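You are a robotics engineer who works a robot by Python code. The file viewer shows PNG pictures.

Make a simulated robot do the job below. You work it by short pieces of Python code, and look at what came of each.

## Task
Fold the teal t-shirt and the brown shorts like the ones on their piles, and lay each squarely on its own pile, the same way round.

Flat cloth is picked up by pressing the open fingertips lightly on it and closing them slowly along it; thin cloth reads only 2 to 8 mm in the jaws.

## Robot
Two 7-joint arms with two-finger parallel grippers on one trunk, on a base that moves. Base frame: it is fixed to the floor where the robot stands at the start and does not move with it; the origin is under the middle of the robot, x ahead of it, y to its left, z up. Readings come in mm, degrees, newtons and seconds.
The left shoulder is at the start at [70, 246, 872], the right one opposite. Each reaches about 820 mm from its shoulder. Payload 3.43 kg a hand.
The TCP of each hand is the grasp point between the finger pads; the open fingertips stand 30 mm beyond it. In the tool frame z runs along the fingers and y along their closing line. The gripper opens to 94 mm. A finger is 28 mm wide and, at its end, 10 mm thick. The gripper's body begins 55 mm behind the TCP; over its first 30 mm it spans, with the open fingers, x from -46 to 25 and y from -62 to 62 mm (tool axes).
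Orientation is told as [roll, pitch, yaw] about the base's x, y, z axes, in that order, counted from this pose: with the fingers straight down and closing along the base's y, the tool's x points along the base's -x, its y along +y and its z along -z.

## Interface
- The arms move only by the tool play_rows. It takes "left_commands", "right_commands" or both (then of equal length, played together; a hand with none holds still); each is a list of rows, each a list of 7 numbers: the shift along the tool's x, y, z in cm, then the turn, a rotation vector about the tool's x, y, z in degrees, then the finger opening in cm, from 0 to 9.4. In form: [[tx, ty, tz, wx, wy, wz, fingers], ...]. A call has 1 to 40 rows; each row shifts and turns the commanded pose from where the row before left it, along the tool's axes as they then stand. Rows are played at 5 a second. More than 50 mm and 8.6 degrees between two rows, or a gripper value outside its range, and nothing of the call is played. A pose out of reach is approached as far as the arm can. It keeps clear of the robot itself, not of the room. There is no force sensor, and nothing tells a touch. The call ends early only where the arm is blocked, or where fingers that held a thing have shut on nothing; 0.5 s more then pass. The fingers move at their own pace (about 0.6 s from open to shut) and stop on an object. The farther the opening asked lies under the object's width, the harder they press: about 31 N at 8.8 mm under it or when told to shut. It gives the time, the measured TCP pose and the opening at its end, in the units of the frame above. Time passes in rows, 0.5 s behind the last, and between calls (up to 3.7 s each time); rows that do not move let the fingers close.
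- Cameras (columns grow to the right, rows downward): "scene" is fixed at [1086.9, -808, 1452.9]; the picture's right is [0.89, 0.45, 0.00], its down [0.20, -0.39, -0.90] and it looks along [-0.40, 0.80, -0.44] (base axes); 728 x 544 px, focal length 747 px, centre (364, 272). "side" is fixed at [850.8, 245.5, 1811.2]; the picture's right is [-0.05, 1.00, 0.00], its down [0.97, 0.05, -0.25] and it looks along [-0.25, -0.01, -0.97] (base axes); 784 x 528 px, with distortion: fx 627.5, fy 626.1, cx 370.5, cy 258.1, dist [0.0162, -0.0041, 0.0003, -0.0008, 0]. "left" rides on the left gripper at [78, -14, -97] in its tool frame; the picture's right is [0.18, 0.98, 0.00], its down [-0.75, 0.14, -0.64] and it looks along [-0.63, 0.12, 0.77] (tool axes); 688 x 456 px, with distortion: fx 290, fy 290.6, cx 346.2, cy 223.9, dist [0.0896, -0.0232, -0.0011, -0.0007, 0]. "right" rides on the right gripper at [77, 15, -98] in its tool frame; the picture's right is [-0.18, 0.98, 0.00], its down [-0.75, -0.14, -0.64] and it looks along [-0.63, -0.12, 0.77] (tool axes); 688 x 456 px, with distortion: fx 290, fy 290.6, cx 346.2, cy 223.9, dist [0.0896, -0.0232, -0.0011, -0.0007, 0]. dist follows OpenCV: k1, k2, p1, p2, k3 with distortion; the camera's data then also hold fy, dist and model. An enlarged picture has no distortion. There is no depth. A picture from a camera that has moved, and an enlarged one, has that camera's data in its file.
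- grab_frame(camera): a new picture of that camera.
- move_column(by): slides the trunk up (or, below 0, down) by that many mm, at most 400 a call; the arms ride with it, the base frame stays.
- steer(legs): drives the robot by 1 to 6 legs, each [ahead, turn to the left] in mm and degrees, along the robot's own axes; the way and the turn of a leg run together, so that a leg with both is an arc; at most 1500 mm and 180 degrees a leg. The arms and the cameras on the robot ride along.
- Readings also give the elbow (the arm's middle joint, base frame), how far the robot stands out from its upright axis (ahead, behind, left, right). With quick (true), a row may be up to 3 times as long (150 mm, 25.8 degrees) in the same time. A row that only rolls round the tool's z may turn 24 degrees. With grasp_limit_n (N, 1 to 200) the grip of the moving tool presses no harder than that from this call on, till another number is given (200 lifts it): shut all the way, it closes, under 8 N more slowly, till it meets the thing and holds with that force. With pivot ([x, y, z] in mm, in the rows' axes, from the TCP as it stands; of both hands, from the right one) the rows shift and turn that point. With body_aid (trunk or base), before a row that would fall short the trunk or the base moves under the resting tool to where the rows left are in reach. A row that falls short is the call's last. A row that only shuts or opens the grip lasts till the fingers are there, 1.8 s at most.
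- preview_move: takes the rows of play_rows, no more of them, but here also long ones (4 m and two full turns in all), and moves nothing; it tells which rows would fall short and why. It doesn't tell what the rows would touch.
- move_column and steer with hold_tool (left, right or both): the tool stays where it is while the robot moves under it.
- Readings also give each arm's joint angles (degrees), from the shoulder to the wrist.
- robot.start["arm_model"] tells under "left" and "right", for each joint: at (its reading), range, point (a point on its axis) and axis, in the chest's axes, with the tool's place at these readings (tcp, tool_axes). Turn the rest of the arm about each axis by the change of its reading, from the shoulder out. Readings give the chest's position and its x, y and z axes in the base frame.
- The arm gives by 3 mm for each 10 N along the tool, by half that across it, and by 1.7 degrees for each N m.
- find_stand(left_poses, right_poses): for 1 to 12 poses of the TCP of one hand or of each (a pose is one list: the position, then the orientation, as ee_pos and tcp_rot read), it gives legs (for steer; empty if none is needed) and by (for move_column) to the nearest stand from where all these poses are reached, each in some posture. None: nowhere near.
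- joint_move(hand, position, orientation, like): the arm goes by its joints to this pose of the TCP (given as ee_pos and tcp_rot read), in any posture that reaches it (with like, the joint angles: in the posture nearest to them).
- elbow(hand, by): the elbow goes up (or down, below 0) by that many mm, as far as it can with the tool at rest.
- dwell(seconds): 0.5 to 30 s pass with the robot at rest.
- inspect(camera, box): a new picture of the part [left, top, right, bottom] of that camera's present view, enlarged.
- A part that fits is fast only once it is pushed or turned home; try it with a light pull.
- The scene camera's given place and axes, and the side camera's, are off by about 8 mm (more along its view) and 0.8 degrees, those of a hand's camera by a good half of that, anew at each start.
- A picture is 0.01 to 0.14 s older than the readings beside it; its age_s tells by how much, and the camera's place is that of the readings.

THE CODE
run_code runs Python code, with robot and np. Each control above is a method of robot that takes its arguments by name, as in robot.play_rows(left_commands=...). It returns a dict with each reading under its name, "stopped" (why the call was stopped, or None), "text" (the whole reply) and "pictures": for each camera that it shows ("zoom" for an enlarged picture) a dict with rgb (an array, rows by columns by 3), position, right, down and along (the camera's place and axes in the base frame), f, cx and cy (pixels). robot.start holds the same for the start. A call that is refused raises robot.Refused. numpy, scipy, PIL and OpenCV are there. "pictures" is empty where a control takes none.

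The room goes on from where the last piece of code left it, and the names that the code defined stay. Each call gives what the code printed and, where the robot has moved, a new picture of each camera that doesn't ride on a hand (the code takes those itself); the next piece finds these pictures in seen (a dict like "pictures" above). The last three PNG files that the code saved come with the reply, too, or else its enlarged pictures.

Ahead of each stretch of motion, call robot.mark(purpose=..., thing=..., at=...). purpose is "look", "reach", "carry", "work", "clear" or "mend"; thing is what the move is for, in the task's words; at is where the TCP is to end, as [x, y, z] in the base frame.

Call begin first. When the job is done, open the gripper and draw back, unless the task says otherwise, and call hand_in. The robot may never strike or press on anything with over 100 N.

Request:
begin()

```text
The code runs in /workdir/runs/start0.
t: 0.0
left_ee_pos: [530.0, 288.6, 1086.3]
left_tcp_rot: [0.1, 0.0, 0.0]
left_finger_gap: 94.0
left_joint angles: [149.7, 5.3, 3.4, 34.3, 59.1, -155.0, 63.4]
left_elbow: [241.0, 271.0, 1106.0]
right_ee_pos: [347.0, -88.5, 1032.9]
right_tcp_rot: [0.0, 0.0, 0.1]
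right_finger_gap: 94.0
right_joint angles: [150.9, 30.1, 78.7, 92.9, 15.6, -136.9, 117.6]
right_elbow: [204.0, -366.0, 1101.0]
trunk travel left (down, up): [-452.0, 388.0]
robot x, y, heading: [-1.8, -2.7, -0.1]
stands out: [590.0, 270.0, 350.0, 440.0]
chest position: [0.1, 0.0, 871.9]
chest axes: [[1.0, 0.0, -0.0001], [0.0, 1.0, 0.0], [0.0001, 0.0, 1.0]]
at 0 s; pictures: scene, side
```

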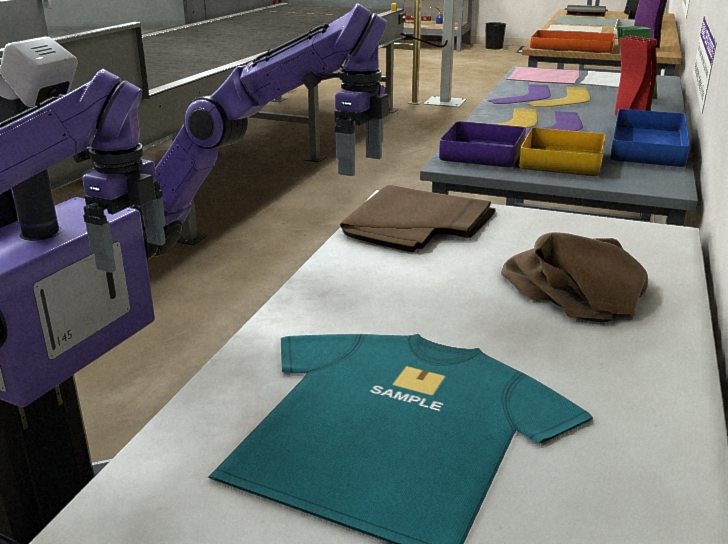

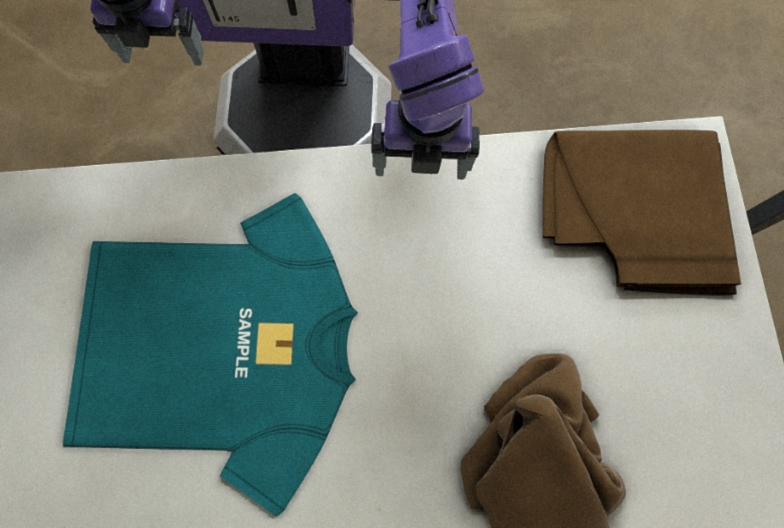

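```python
from PIL import Image
import cv2, json
print(robot.start.keys())
print(json.dumps(robot.start['arm_model'],default=str))
def save(p,name,s=1):
    im=Image.fromarray(p['rgb'])
    if s!=1: im=im.resize((int(im.width*s),int(im.height*s)),Image.LANCZOS)
    im.save(name)
for c in ['left','right']:
    r=robot.grab_frame(camera=c)
    p=r['pictures'][c]
    print({k:v for k,v in p.items() if k!='rgb'})
    save(p,c+'.png',1.5)
for c in ['scene','side']:
    print({k:v for k,v in robot.start['pictures'][c].items() if k!='rgb'})
```

```text
dict_keys(['stopped', 'text', 't', 'left_ee_pos', 'left_tcp_rot', 'left_finger_gap', 'left_joint angles', 'left_elbow', 'right_ee_pos', 'right_tcp_rot', 'right_finger_gap', 'right_joint angles', 'right_elbow', 'trunk travel left (down, up)', 'robot x, y, heading', 'stands out', 'chest position', 'chest axes', 'pictures', 'arm_model'])
{"left": {"at": [149.71, 5.27, 3.38, 34.27, 59.14, -155.03, 63.36], "range": [[-66.0, 170.0], [-23.0, 147.0], [-147.0, 147.0], [2.0, 144.0], [-164.0, 164.0], [-164.0, 164.0], [-172.0, 172.0]], "point": [[69.9, 177.0, 0.1], [69.9, 246.3, 0.1], [113.5, 254.2, 74.8], [241.0, 271.1, 234.3], [324.7, 278.7, 306.8], [529.8, 288.4, 404.6], [529.8, 288.5, 349.6]], "axis": [[0.0, -1.0, 0.0], [-0.8635, 0.0, 0.5043], [-0.5022, -0.0918, -0.8599], [0.0046, 0.994, -0.1089], [-0.9019, -0.0429, -0.4298], [-0.7742, -0.3885, 0.4997], [-0.0001, -0.001, 1.0]], "slides": [false, false, false, false, false, false, false], "tcp": [529.8, 288.6, 214.6], "tool_axes": [[-1.0, 0.0002, -0.0001], [0.0003, 1.0, 0.001], [0.0001, 0.001, -1.0]]}, "right": {"at": [150.92, 30.14, 78.72, 92.86, 15.62, -136.93, 117.64], "range": [[-66.0, 170.0], [-23.0, 147.0], [-147.0, 147.0], [2.0, 144.0], [-164.0, 164.0], [-164.0, 164.0], [-172.0, 172.0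]], "point": [[69.9, -177.1, 0.1], [69.9, -246.3, 0.1], [106.4, -289.9, 65.7], [203.7, -366.5, 228.9], [258.4, -286.8, 283.6], [346.8, -88.4, 351.1], [346.8, -88.5, 296.1]], "axis": [[0.0, -1.0, 0.0], [0.874, 0.0, -0.4859], [0.4202, -0.5021, 0.7559], [-0.8094, 0.1692, 0.5623], [0.3887, 0.8721, 0.2971], [0.7668, 0.4022, -0.5003], [0.0002, -0.0006, -1.0]], "slides": [false, false, false, false, false, false, false], "tcp": [346.8, -88.6, 161.1], "tool_axes": [[-1.0, -0.0011, -0.0002], [-0.0011, 1.0, -0.0006], [0.0002, -0.0006, -1.0]]}}
{'position': array([ 451.5,  273.3, 1183.3]), 'right': array([-0.184 ,  0.983 ,  0.0018]), 'down': array([0.7545, 0.1401, 0.6412]), 'along': array([ 0.6299,  0.1194, -0.7674]), 'f': 290.0, 'cx': 346.2, 'cy': 223.9, 'fy': 290.6, 'dist': array([ 0.0896, -0.0232, -0.0011, -0.0007,  0.    ]), 'model': 'radial', 'age_s': 0.12}
{'position': array([ 270.2,  -73.5, 1130.4]), 'right': array([ 1.826e-01,  9.832e-01, -4.000e-04]), 'down': array([ 0.7546, -0.14  ,  0.641 ]), 'along': array([ 0.6302, -0.1174, -0.7675]), 'f': 290.0, 'cx': 346.2, 'cy': 223.9, 'fy': 290.6, 'dist': array([ 0.0896, -0.0232, -0.0011, -0.0007,  0.    ]), 'model': 'radial', 'age_s': 0.116}
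{'position': array([1086.9, -808. , 1452.9]), 'right': array([0.8944, 0.4472, 0.    ]), 'down': array([ 0.196 , -0.3919, -0.8989]), 'along': array([-0.402 ,  0.804 , -0.4382]), 'f': 747.3, 'cx': 364.0, 'cy': 272.0, 'age_s': 0.1}
{'position': array([ 850.8,  245.5, 1811.2]), 'right': array([-0.0474,  0.9989,  0.    ]), 'down': array([ 0.9661,  0.0459, -0.2541]), 'along': array([-0.2538, -0.0121, -0.9672]), 'f': 627.5, 'cx': 370.5, 'cy': 258.1, 'fy': 626.1, 'dist': array([ 0.0162, -0.0041,  0.0003, -0.0008,  0.    ]), 'model': 'radial', 'age_s': 0.098}
at 0 s; pictures: left.png, right.png
```

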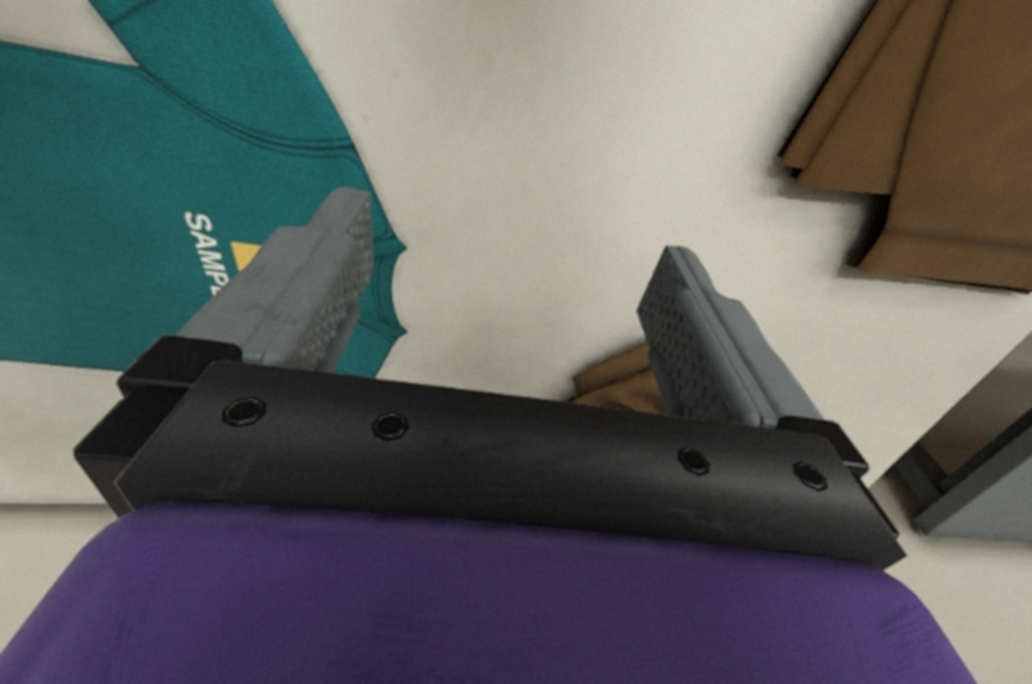

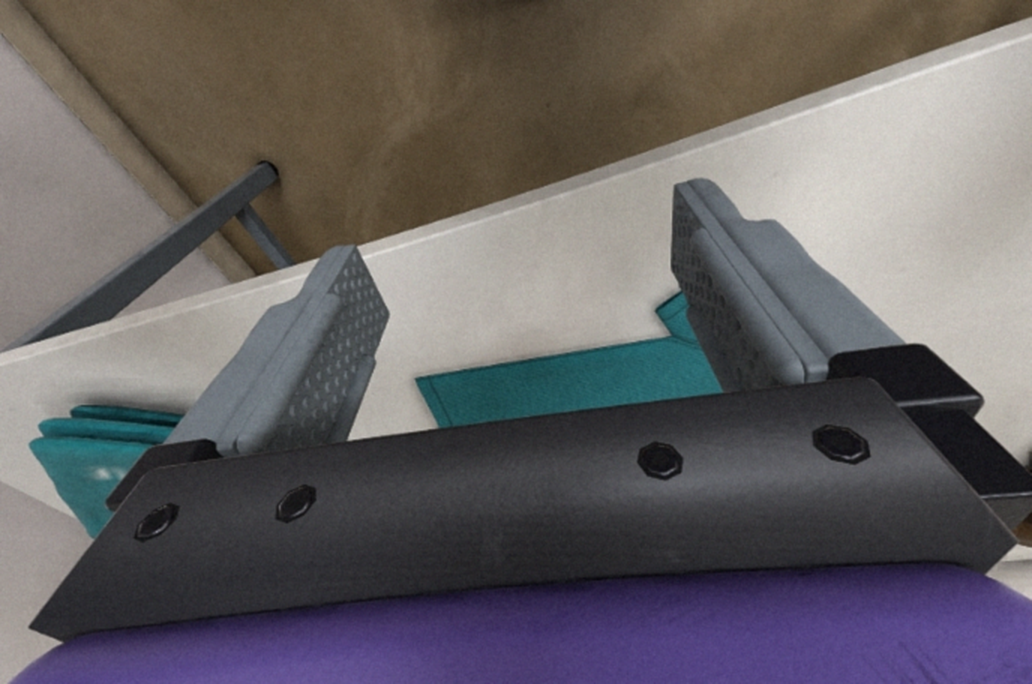

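```python
def ray(p,u,v):
    f=p['f']; fy=p.get('fy',f)
    if p.get('dist') is not None:
        K=np.array([[f,0,p['cx']],[0,fy,p['cy']],[0,0,1.]])
        x,y=cv2.undistortPoints(np.array([[[u,v]]],float),K,np.array(p['dist'],float))[0,0]
    else:
        x=(u-p['cx'])/f; y=(v-p['cy'])/fy
    d=np.array(p['along'])+x*np.array(p['right'])+y*np.array(p['down'])
    return np.array(p['position'],float),d/np.linalg.norm(d)
def onz(p,u,v,z):
    o,d=ray(p,u,v); return o+d*(z-o[2])/d[2]
def tri(*obs):
    A=np.zeros((3,3));b=np.zeros(3);R=[]
    for p,u,v in obs:
        o,d=ray(p,u,v);M=np.eye(3)-np.outer(d,d);A+=M;b+=M@o;R.append((o,M))
    X=np.linalg.solve(A,b)
    return X,[round(float(np.linalg.norm(M@(X-o))),1) for o,M in R]
def proj(p,X):
    X=np.atleast_2d(np.array(X,float))-np.array(p['position'])
    x=X@np.array(p['right']);y=X@np.array(p['down']);z=X@np.array(p['along'])
    x=x/z;y=y/z
    if p.get('dist') is not None:
        k1,k2,p1,p2,k3=p['dist'];r2=x*x+y*y;k=1+k1*r2+k2*r2**2+k3*r2**3
        x,y=x*k+2*p1*x*y+p2*(r2+2*x*x),y*k+p1*(r2+2*y*y)+2*p2*x*y
        bad=(r2>3.2)|(z<=0); x[bad]=-99;y[bad]=-99
    return np.stack([x*p['f']+p['cx'],y*p.get('fy',p['f'])+p['cy']],1)
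np.set_printoptions(precision=1,suppress=True)
S0=robot.start['pictures']['scene'];D0=robot.start['pictures']['side']
pairs={'hemNear':((208.5,478),(93,241)),'slvNearLow':((283,373),(241,222)),'slvNearTop':((281,337),(297,193.5)),'neckNear':((418,334),(357.5,313)),'neckFar':((479,348),(355,379)),'slvFarTop':((593,417),(277,517)),'slvFarLow':((538,443),(220,478)),'pitFar':((516,431),(231,451)),'pitNear':((307,373),(248,244)),'tabCorner':((378,190),(722,117))}
for k,(a,b) in pairs.items(): print(k,tri((S0,*a),(D0,*b)))
r=robot.inspect(camera='side',box=[520,100,780,320]);save(r['pictures']['zoom'],'z1.png')
r=robot.inspect(camera='scene',box=[325,160,515,280]);save(r['pictures']['zoom'],'z2.png')
r=robot.inspect(camera='scene',box=[480,210,670,340]);save(r['pictures']['zoom'],'z3.png')
print({k:v for k,v in r['pictures']['zoom'].items() if k!='rgb'},r['pictures']['zoom']['rgb'].shape)
```

```text
hemNear (array([ 577.3, -232.7,  798.3]), [0.0, 0.0])
slvNearLow (array([534. ,  11.8, 799.9]), [1.4, 1.4])
slvNearTop (array([476.3, 101.5, 800.7]), [0.9, 0.9])
neckNear (array([678.4, 216. , 799.7]), [0.5, 0.5])
neckFar (array([785.4, 217.9, 800.6]), [0.5, 0.5])
slvFarTop (array([992.3, 112.2, 801.5]), [1.0, 1.0])
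slvFarLow (array([939.2,  20.6, 801.7]), [3.0, 3.0])
pitFar (array([902.3,  33.3, 800.4]), [0.3, 0.3])
pitNear (array([570.6,  26.9, 801.1]), [0.4, 0.4])
tabCorner (array([300.3, 840.9, 798.8]), [2.4, 2.4])
{'position': array([1086.9, -808. , 1452.9]), 'right': array([0.9, 0.4, 0. ]), 'down': array([ 0.2, -0.4, -0.9]), 'along': array([-0.4,  0.8, -0.4]), 'f': 2863.4, 'cx': -444.5, 'cy': 260.5, 'age_s': 0.1} (544, 728, 3)
at 0 s; pictures: z1.png, z2.png, z3.png
```

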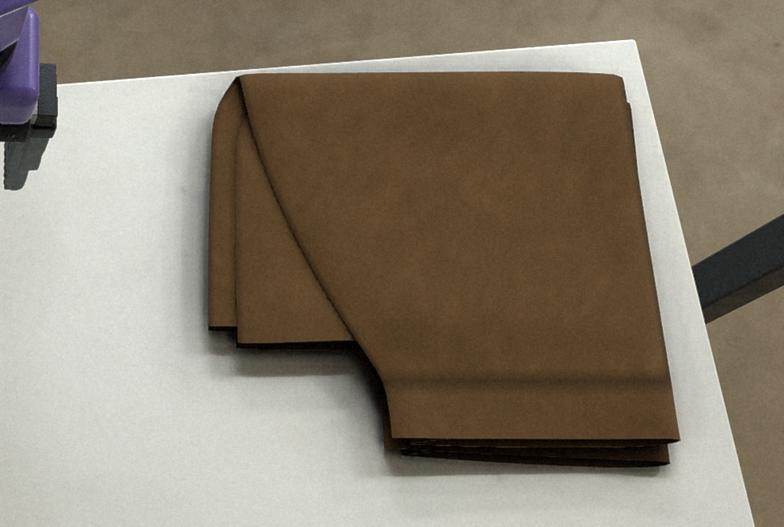

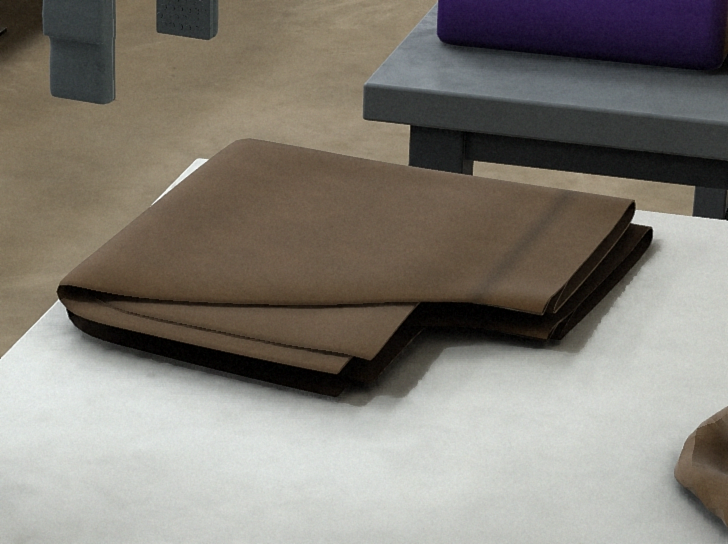

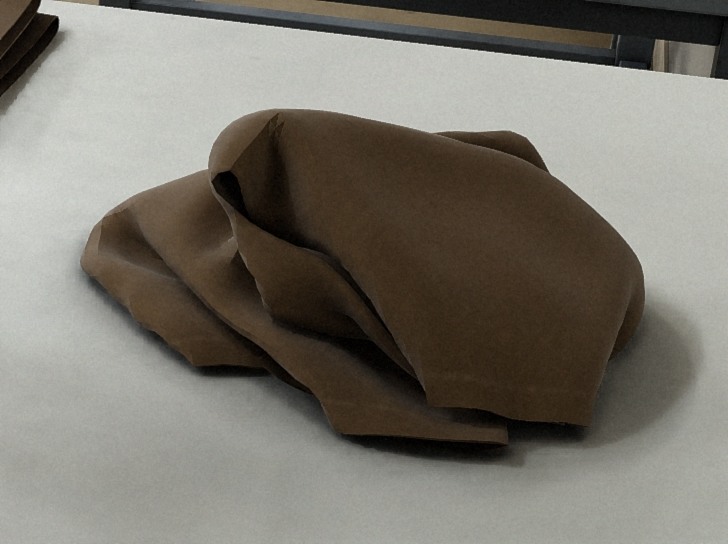

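```python
def ortho(p,z,x0,x1,y0,y1,s=1.0,grid=50,name=None):
    # rows = x (down = +x), cols = y (right = +y)  (same handedness as side camera)
    xs=np.arange(x0,x1,1/s);ys=np.arange(y0,y1,1/s)
    X,Y=np.meshgrid(xs,ys,indexing='ij')
    uv=proj(p,np.stack([X.ravel(),Y.ravel(),np.full(X.size,z)],1)).astype(np.float32)
    im=cv2.remap(p['rgb'],uv[:,0].reshape(X.shape),uv[:,1].reshape(X.shape),cv2.INTER_CUBIC)
    im=np.ascontiguousarray(im)
    if grid:
        ov=im.copy()
        for x in range(int(np.ceil(x0/grid)*grid),int(x1),grid):
            cv2.line(ov,(0,int((x-x0)*s)),(im.shape[1],int((x-x0)*s)),(255,255,0) if x%100==0 else (255,255,255),1)
        for y in range(int(np.ceil(y0/grid)*grid),int(y1),grid):
            cv2.line(ov,(int((y-y0)*s),0),(int((y-y0)*s),im.shape[0]),(255,255,0) if y%100==0 else (255,255,255),1)
        im=cv2.addWeighted(ov,0.3,im,0.7,0)
        for x in range(int(np.ceil(x0/100)*100),int(x1),100): cv2.putText(im,str(x),(2,int((x-x0)*s)-2),0,0.4,(255,0,0),1)
        for y in range(int(np.ceil(y0/100)*100),int(y1),100): cv2.putText(im,str(y),(int((y-y0)*s)+2,12),0,0.4,(255,0,0),1)
    if name: Image.fromarray(im).save(name)
    return im
R0=robot.grab_frame(camera='right')['pictures']['right']
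ortho(D0,799,200,1100,-450,950,0.85,name='o1.png')
ortho(R0,799,100,1100,-1100,300,0.85,name='o2.png')
ortho(S0,799,200,1400,-450,1000,0.7,name='o3.png');
```

```text
at 0 s; pictures: o1.png, o2.png, o3.png
```

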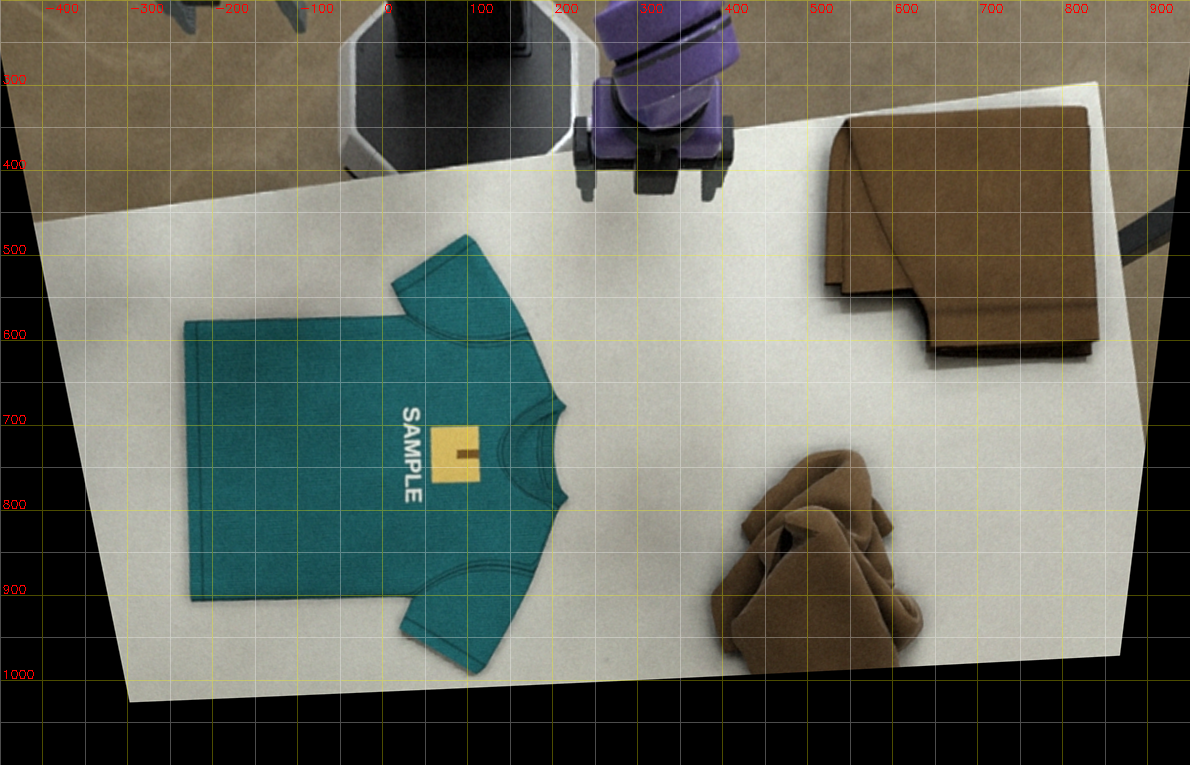

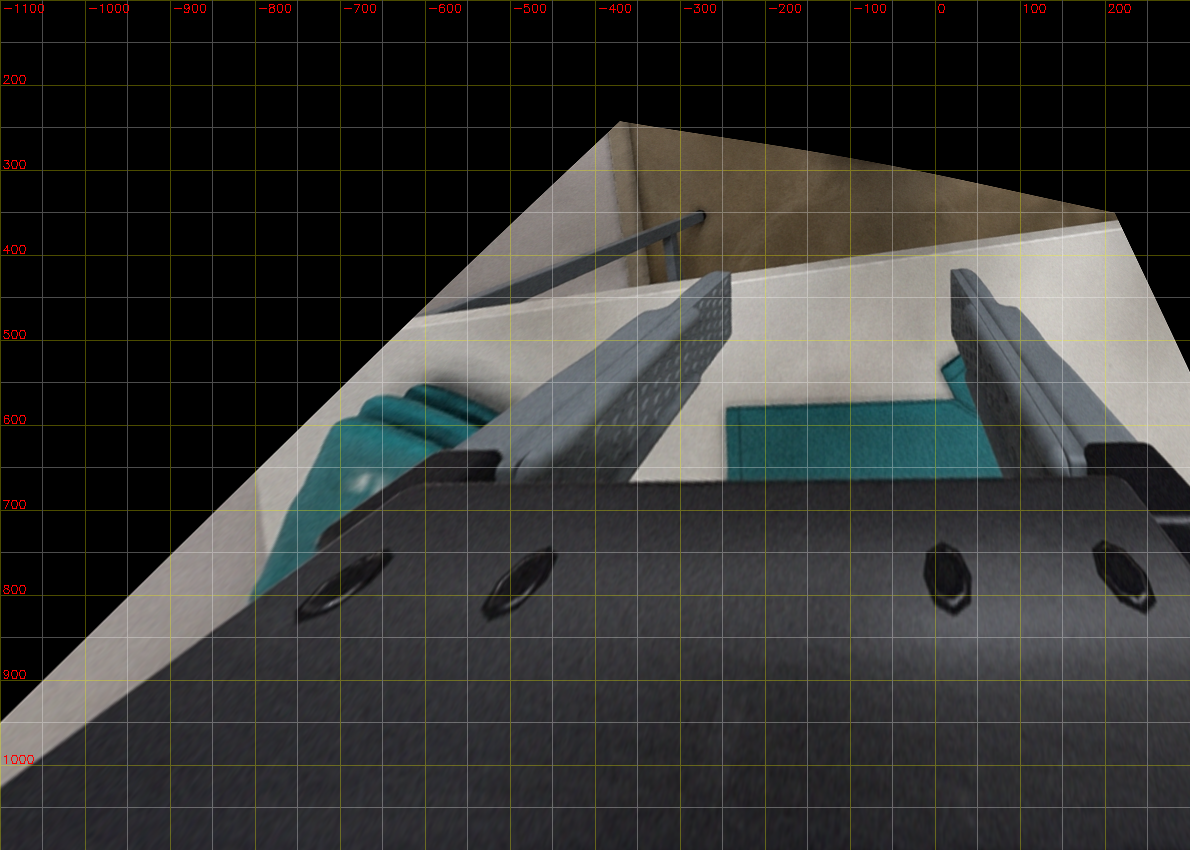

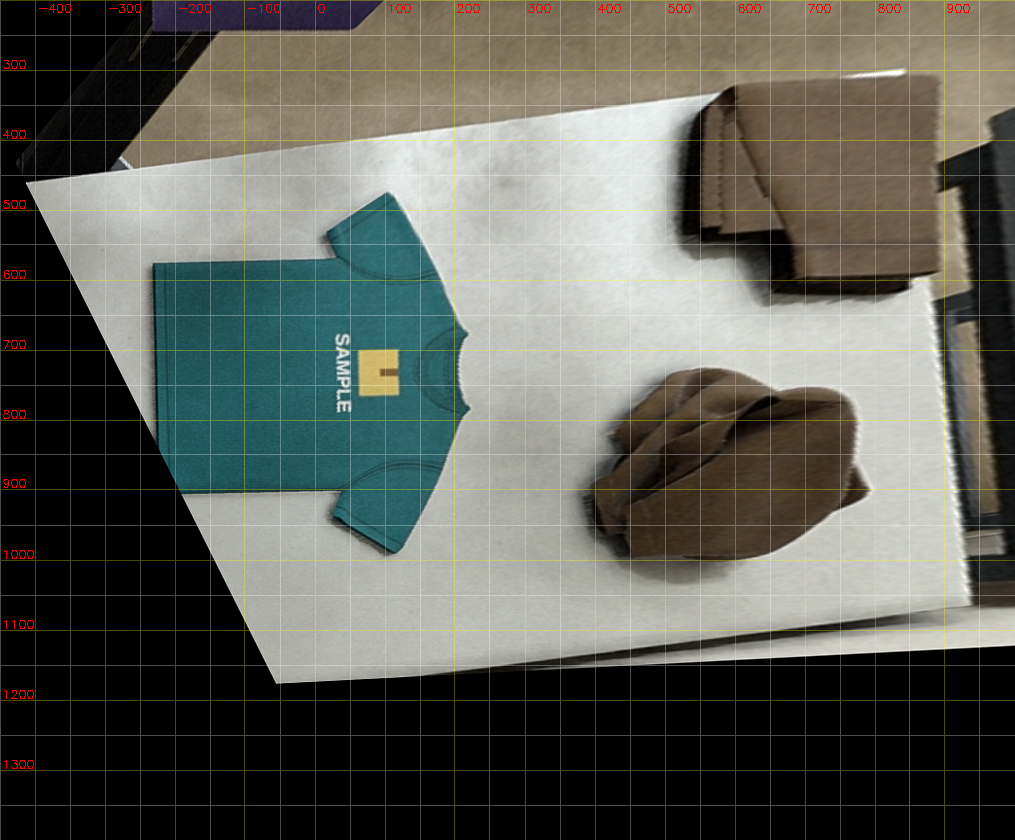

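```python
from scipy.spatial.transform import Rotation as Rot, Slerp
from scipy.optimize import least_squares
RB=np.diag([-1.,1,-1])
def Rof(rpy): return Rot.from_euler('xyz',rpy,degrees=True).as_matrix()@RB
def rpyof(R): return Rot.from_matrix(R@RB.T).as_euler('xyz',degrees=True)
last=robot.start
cmd={}
def sync(r,hands=('left','right'),gap=False):
    for h in hands:
        g=cmd[h][2] if (h in cmd and not gap) else r[h+'_finger_gap']
        cmd[h]=(np.array(r[h+'_ee_pos'],float),Rof(r[h+'_tcp_rot']),g)
sync(last,gap=True)
def show(r):
    print('t',r['t'],'stopped',r['stopped'],'base',r['robot x, y, heading'],'chest',r['chest position'])
    for h in ('left','right'): print(' ',h,r[h+'_ee_pos'],r[h+'_tcp_rot'],'gap',r[h+'_finger_gap'],'q',r[h+'_joint angles'],'el',r[h+'_elbow'])
def torows(start,poses):
    p,R,g=start;rows=[]
    for q,Q,gg in poses:
        t=R.T@(q-p)/10;w=Rot.from_matrix(R.T@Q).as_rotvec(degrees=True)
        rows.append([float(x) for x in (*t,*w,min(9.4,max(0,gg/10)))]);p,R=q,Q
    return rows
def P(pos,rpy,g): return (np.array(pos,float),Rof(rpy) if np.ndim(rpy)==1 else np.array(rpy),g)
def seg(a,b,n,ease=False):
    sl=Slerp([0,1],Rot.from_matrix([a[1],b[1]]));out=[]
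    for i in range(1,n+1):
        s=i/n
        if ease: s=0.5*s+0.5*(0.5-0.5*np.cos(np.pi*s))
        out.append((a[0]+(b[0]-a[0])*s,sl(s).as_matrix(),a[2]+(b[2]-a[2])*s))
    return out
def nsteps(a,b,v=35,w=6.5):
    return max(1,int(np.ceil(max(np.linalg.norm(a[0]-b[0])/v,np.degrees(Rot.from_matrix(a[1].T@b[1]).magnitude())/w))))
def play(left=None,right=None,**kw):
    global last
    n=max(len(left or []),len(right or []));i=0
    tr={h:(list(x)+[x[-1]]*(n-len(x))) for h,x in (('left',left),('right',right)) if x}
    k=int(np.ceil(n/40));m=int(np.ceil(n/k))
    while i<n:
        a={h+'_commands':torows(cmd[h],x[i:i+m]) for h,x in tr.items()}
        r=robot.play_rows(**a,**kw);last=r
        for h,x in tr.items(): cmd[h]=x[min(n,i+m)-1]
        err={h:np.round(np.array(r[h+'_ee_pos'])-cmd[h][0],1) for h in tr}
        if r['stopped'] or max(np.linalg.norm(e) for e in err.values())>8:
            print('!!',r['text'],err); return r
        i+=m
    show(r);print('  err',err)
    return r
def preview(left=None,right=None):
    a={}
    n=max(len(left or []),len(right or []))
    for h,x in (('left',left),('right',right)):
        if x:
            x=list(x)+[x[-1]]*(n-len(x))
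            if n>40: x=[x[int(round(j))] for j in np.linspace(n/40-1,n-1,40)]
            a[h+'_commands']=torows(cmd[h],x)
    r=robot.preview_move(**a);print(r['text']);return r
AM=robot.start['arm_model']
def fk(h,q,full=False):
    m=AM[h];R=np.eye(3);t=np.zeros(3);pts=[]
    for i in range(7):
        a=np.array(m['axis'][i]);a=a/np.linalg.norm(a);p=np.array(m['point'][i])
        pts.append(R@p+t)
        Ri=cv2.Rodrigues(a*np.radians(q[i]-m['at'][i]))[0]
        t=t+R@(p-Ri@p);R=R@Ri
    out=(R@np.array(m['tcp'])+t,R@np.array(m['tool_axes']).T)
    return out+(pts,) if full else out
for h in AM:
    pts=np.array(AM[h]['point']);print(h,np.linalg.norm(pts[3]-pts[1]),np.linalg.norm(pts[5]-pts[3]))
tgt=P([560,-480,1080],[0,0,0],94)
tr=seg(cmd['right'],tgt,nsteps(cmd['right'],tgt),True)
preview(right=tr);
```

```text
left 291.1011679811677 335.71836410896555
right 291.03250677544594 335.78275715110806
right hand would fall short: row 11, 12, 13 (row 11: joint 6 at its end (1 is at the shoulder); short by 27.0 mm and 0.0 degrees; the last pose is in reach with the trunk moved by 200.0 mm; with body_aid the robot looks for a place from which the rows are in reach)
at 0 s; pictures: scene, side
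```

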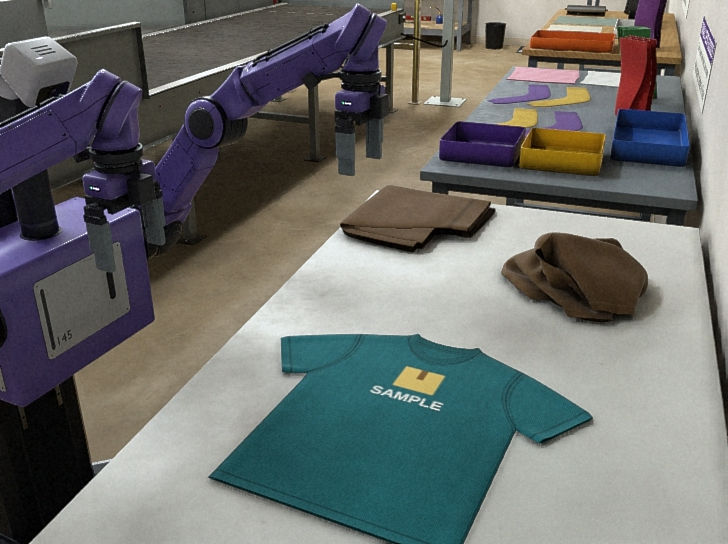

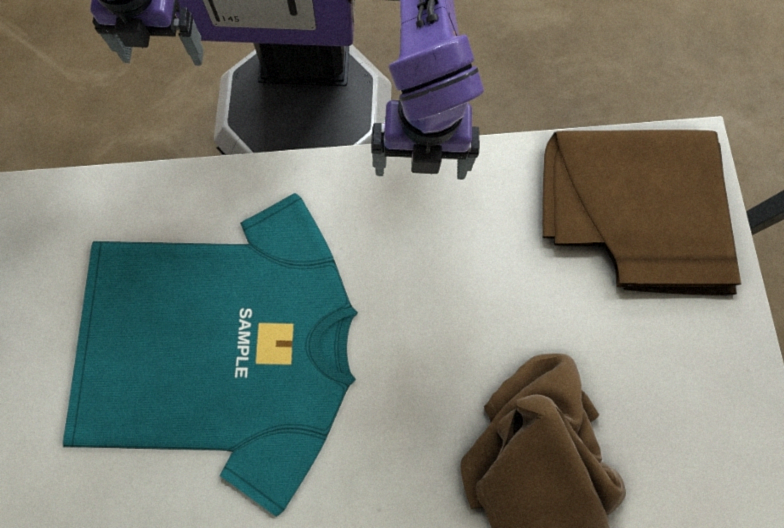

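```python
print(tri((S0,153,318),(D0,353,45)), tri((S0,20,405),(D0,197,38)))
robot.mark(purpose='look',thing='pile of folded t-shirts',at=[590,-500,1100])
r=robot.move_column(by=200);last=r;sync(r);show(r)
tgt=P([590,-500,1100],[0,0,0],94)
tr=seg(cmd['right'],tgt,nsteps(cmd['right'],tgt,40),True)
pv=preview(right=tr)
if 'short' not in pv['text']:
    play(right=tr)
    R1=robot.grab_frame(camera='right')['pictures']['right'];save(R1,'r.png',1.5)
    ortho(R1,850,450,1000,-800,-250,1.5,name='o1.png')
```

```text
(array([122.4, 175.4, 709.8]), [2.0, 2.0]) (array([ 111. , -141.8,  697.9]), [4.8, 4.8])
t 3.0 stopped None base [-1.8, -2.7, -0.1] chest [0.3, 0.1, 1071.8]
  left [530.5, 289.0, 1285.9] [0.1, 0.0, 0.0] gap 94.0 q [149.7, 5.3, 3.3, 34.2, 59.2, -155.1, 63.4] el [241.0, 271.0, 1306.0]
  right [347.7, -88.4, 1231.8] [0.0, 0.0, 0.1] gap 94.0 q [150.8, 30.2, 78.8, 93.0, 15.4, -136.8, 117.6] el [204.0, -367.0, 1300.0]
every row is in reach
t 6.4 stopped None base [-1.8, -2.7, -0.1] chest [-0.1, -0.1, 1072.1]
  left [529.8, 288.7, 1286.7] [0.1, 0.0, 0.0] gap 94.0 q [149.7, 5.3, 3.3, 34.3, 59.2, -155.0, 63.3] el [241.0, 271.0, 1306.0]
  right [588.6, -500.9, 1101.2] [0.1, 0.0, 0.1] gap 94.0 q [117.2, 40.1, 75.8, 30.2, -27.7, -141.5, 43.7] el [287.0, -411.0, 1175.0]
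  err {'right': array([-1.4, -0.9,  1.2])}
at 6 s; pictures: scene, side, r.png, o1.png
```

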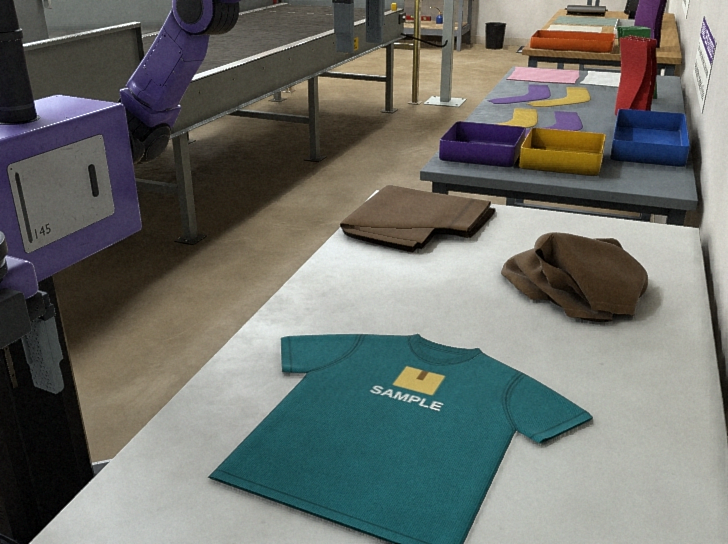

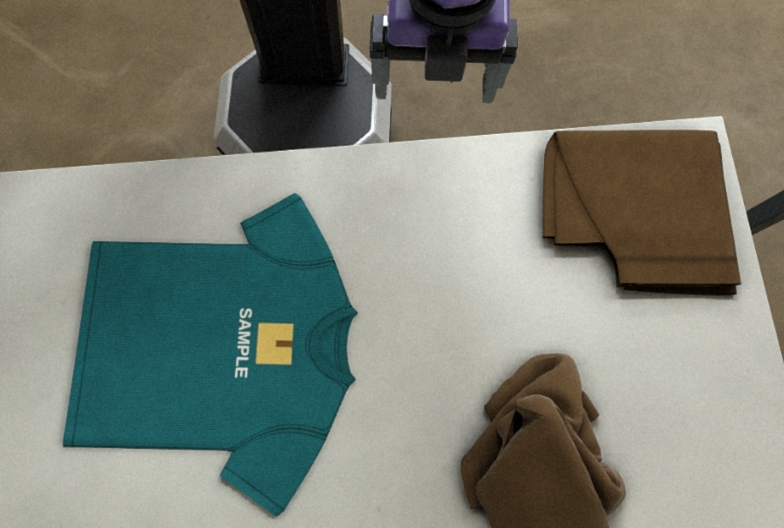

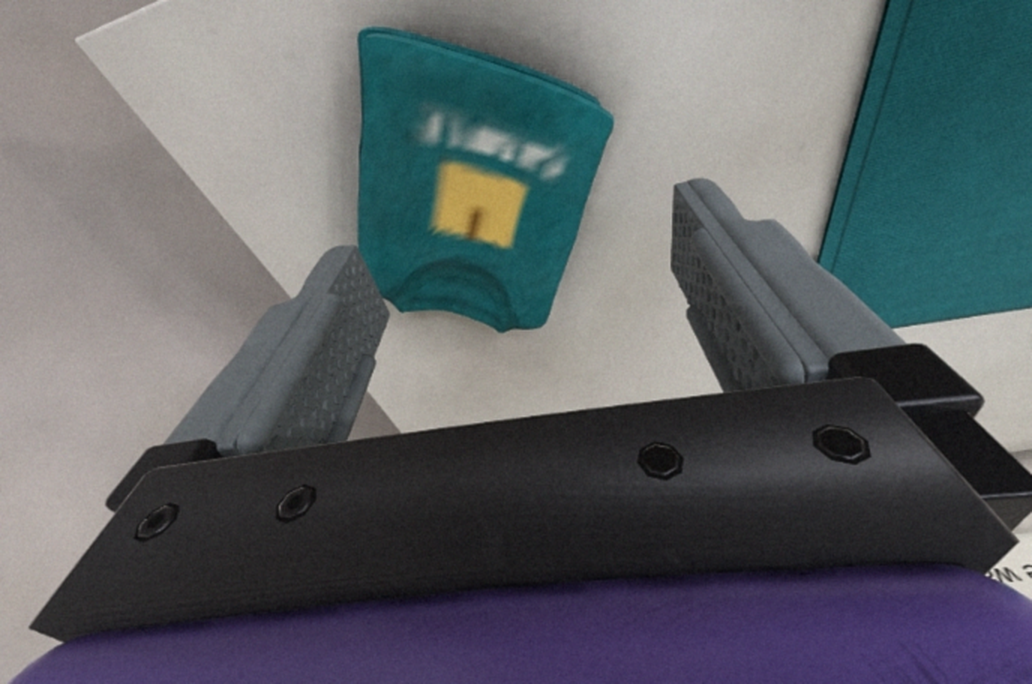

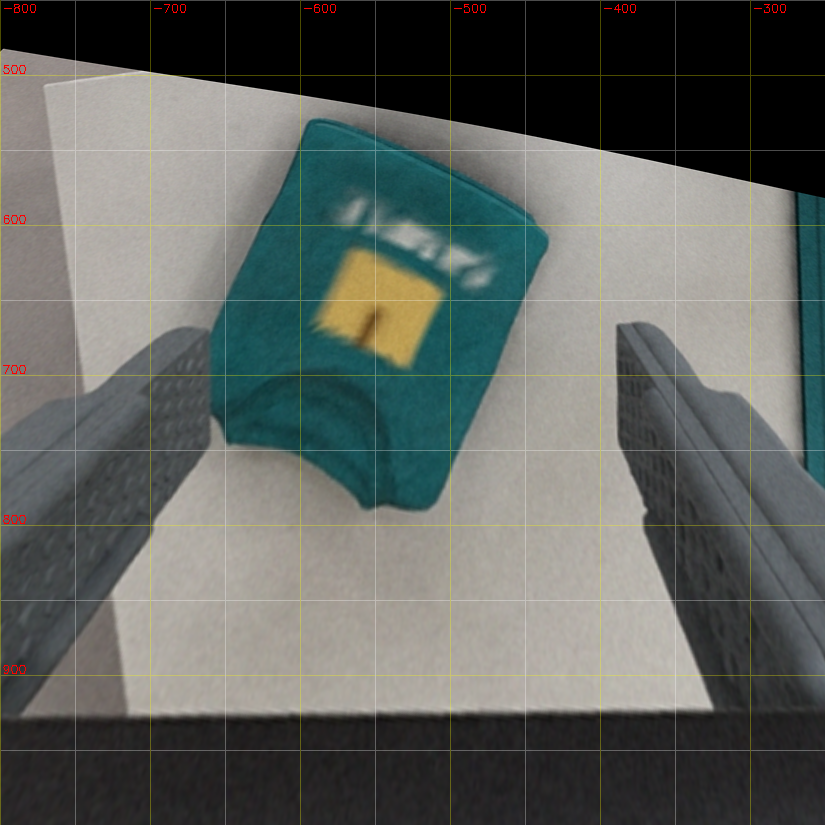

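```python
r=robot.inspect(camera='right',box=[200,0,450,240]);Zp=r['pictures']['zoom'];save(Zp,'z1.png',1.5)
r=robot.inspect(camera='scene',box=[390,315,610,460]);save(r['pictures']['zoom'],'z2.png',1.5)
Image.fromarray(R0['rgb'][250:380,0:160]).resize((960,780),Image.BICUBIC).save('z3.png')
```

```text
at 6 s; pictures: z1.png, z2.png, z3.png
```

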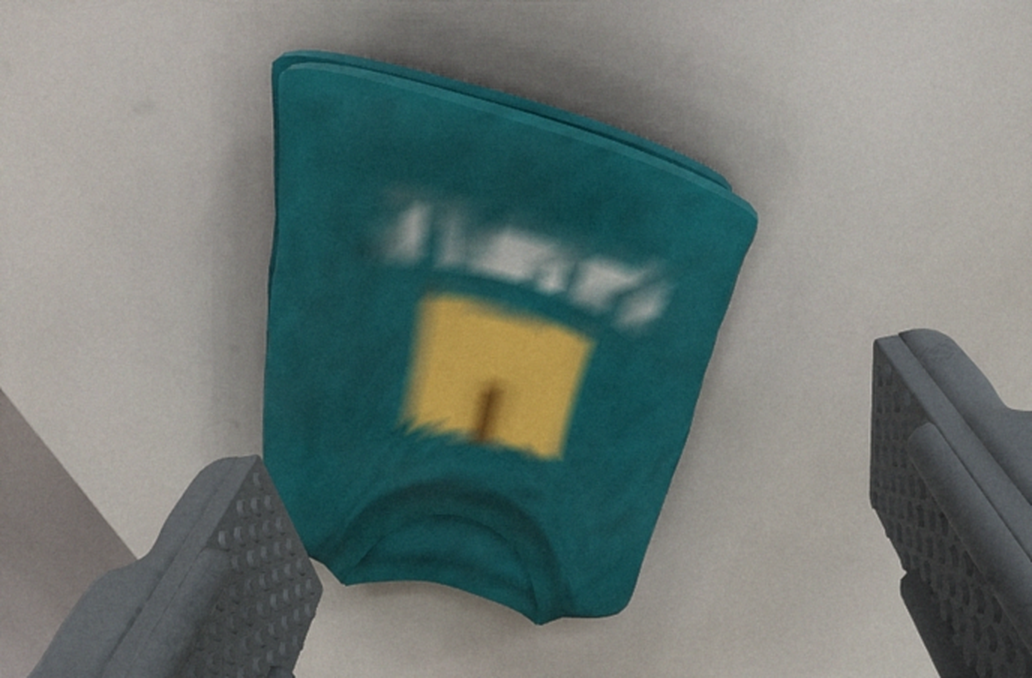

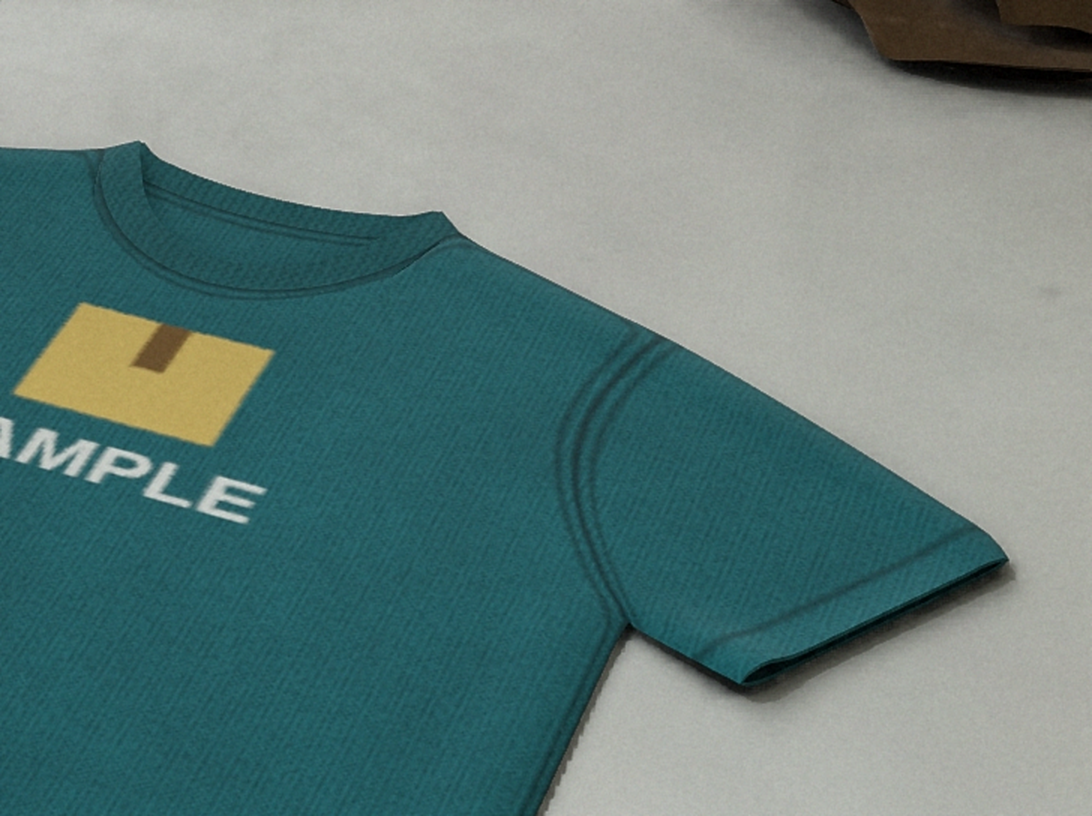

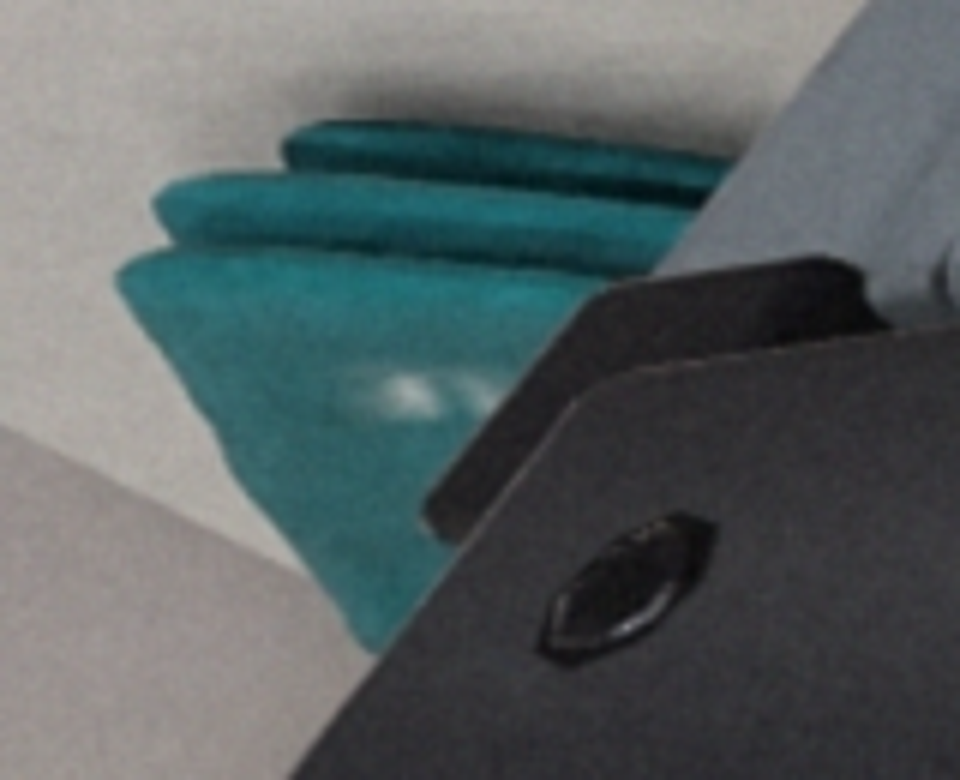

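```python
r=robot.inspect(camera='scene',box=[400,185,510,265]);save(r['pictures']['zoom'],'z1.png',1.5)
r=robot.inspect(camera='scene',box=[195,440,335,540]);save(r['pictures']['zoom'],'z2.png',1.5)
r=robot.inspect(camera='side',box=[420,335,680,528]);save(r['pictures']['zoom'],'z3.png',1.5)
```

```text
at 6 s; pictures: z1.png, z2.png, z3.png
```

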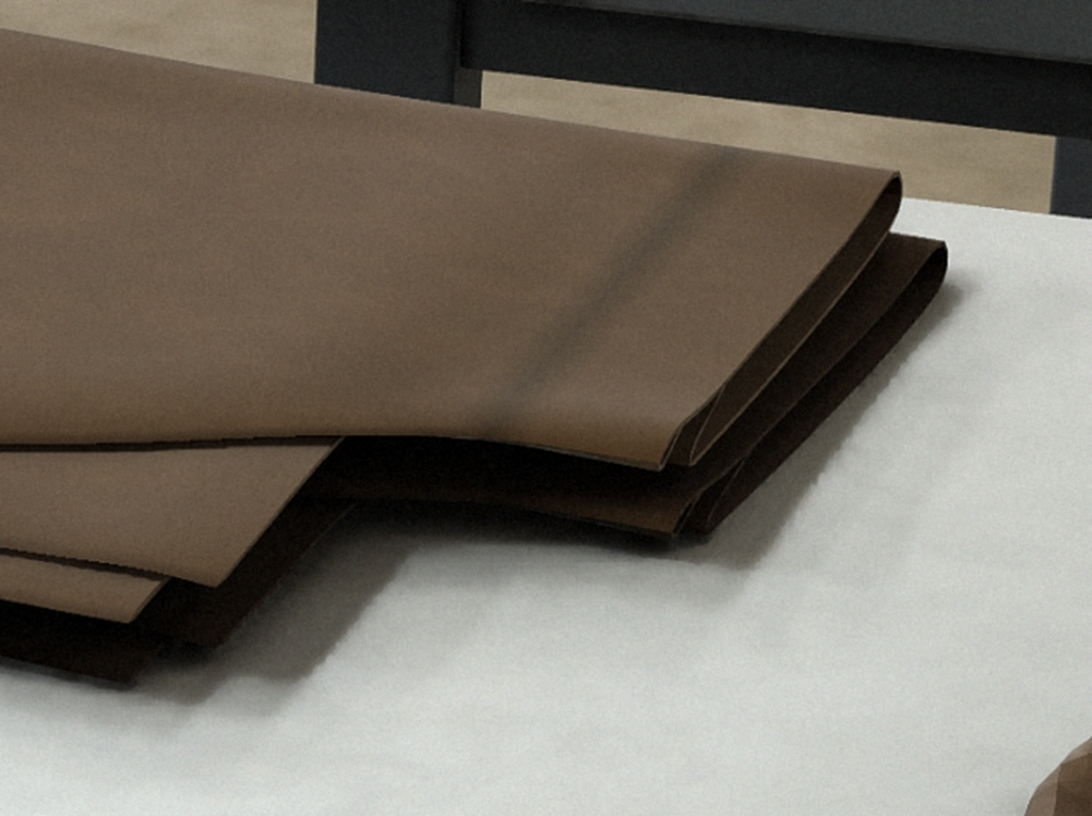

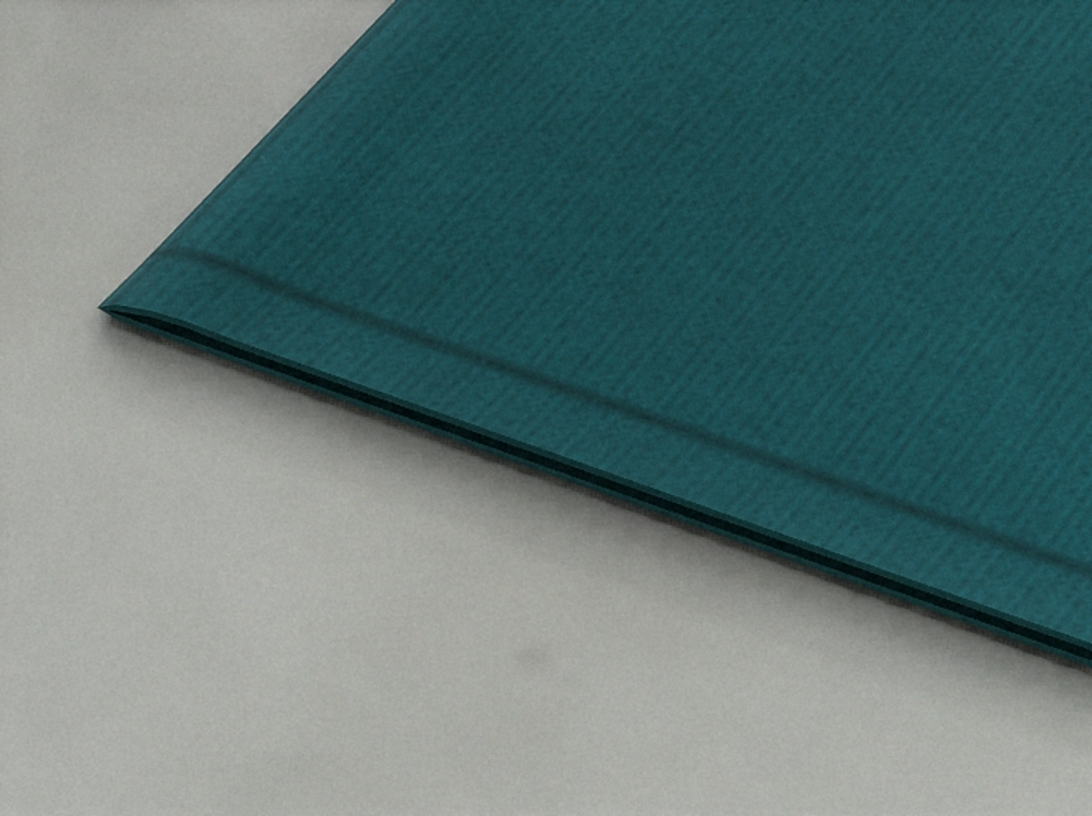

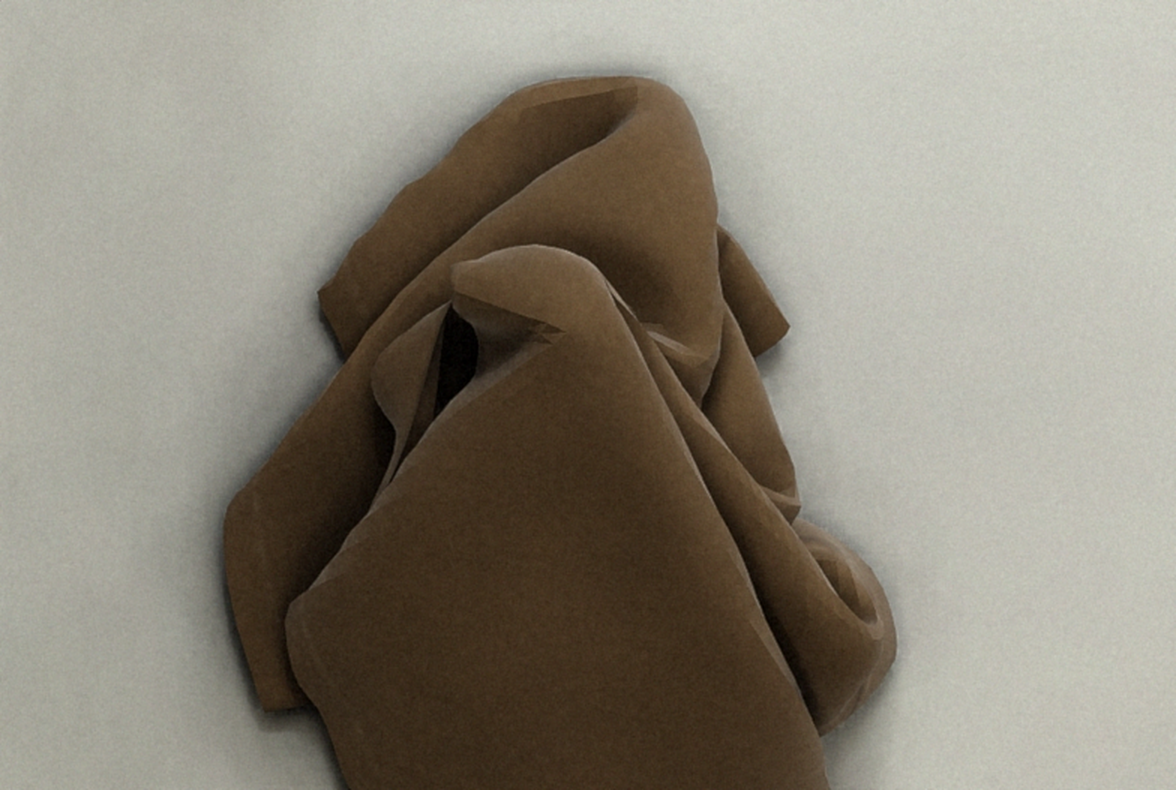

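```python
print('pile top corner',tri((R0,19.5,295.5),(Zp,283/1.5,70/1.5)))
print('pile collar corner',tri((R0,62,358.5),(Zp,300/1.5,553/1.5)))
print('table corner right',onz(R1,76/1.5,40/1.5,797))
def fingerpts(pos,R,gap):
    out=[]
    for s in (-1,1):
        for yy in (gap/2,gap/2+10):
            for xx in (-14,14): out.append(np.array(pos)+R@np.array([xx,s*yy,30]))
    return np.array(out)
def overlay(p,pts,box,s,name=None):
    l,t,r_,b=box
    im=cv2.resize(p['rgb'][t:b,l:r_],None,fx=s,fy=s,interpolation=cv2.INTER_CUBIC)
    for u,v in proj(p,pts): cv2.circle(im,(int((u-l)*s),int((v-t)*s)),2,(255,0,0),-1)
    if name: Image.fromarray(im).save(name)
    return im
st=robot.start
L=fingerpts(st['left_ee_pos'],Rof(st['left_tcp_rot']),94);Rr=fingerpts(st['right_ee_pos'],Rof(st['right_tcp_rot']),94)
a=overlay(S0,L,(320,120,400,190),7);b=overlay(S0,Rr,(85,215,175,285),7)
Image.fromarray(np.hstack([a,b])).save('z1.png')
a=overlay(D0,L,(360,130,490,190),8);b=overlay(D0,Rr,(90,15,220,75),8)
Image.fromarray(np.vstack([a,b])).save('z2.png')
overlay(R1,fingerpts(last['right_ee_pos'],Rof(last['right_tcp_rot']),94),(180,90,520,250),3,'z3.png');
```

```text
pile top corner (array([ 534.2, -586.7,  862. ]), [2.1, 2.1])
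pile collar corner (array([ 706.3, -657.1,  866.6]), [7.3, 7.3])
table corner right [ 506.4 -813.4  797. ]
at 6 s; pictures: z1.png, z2.png, z3.png
```

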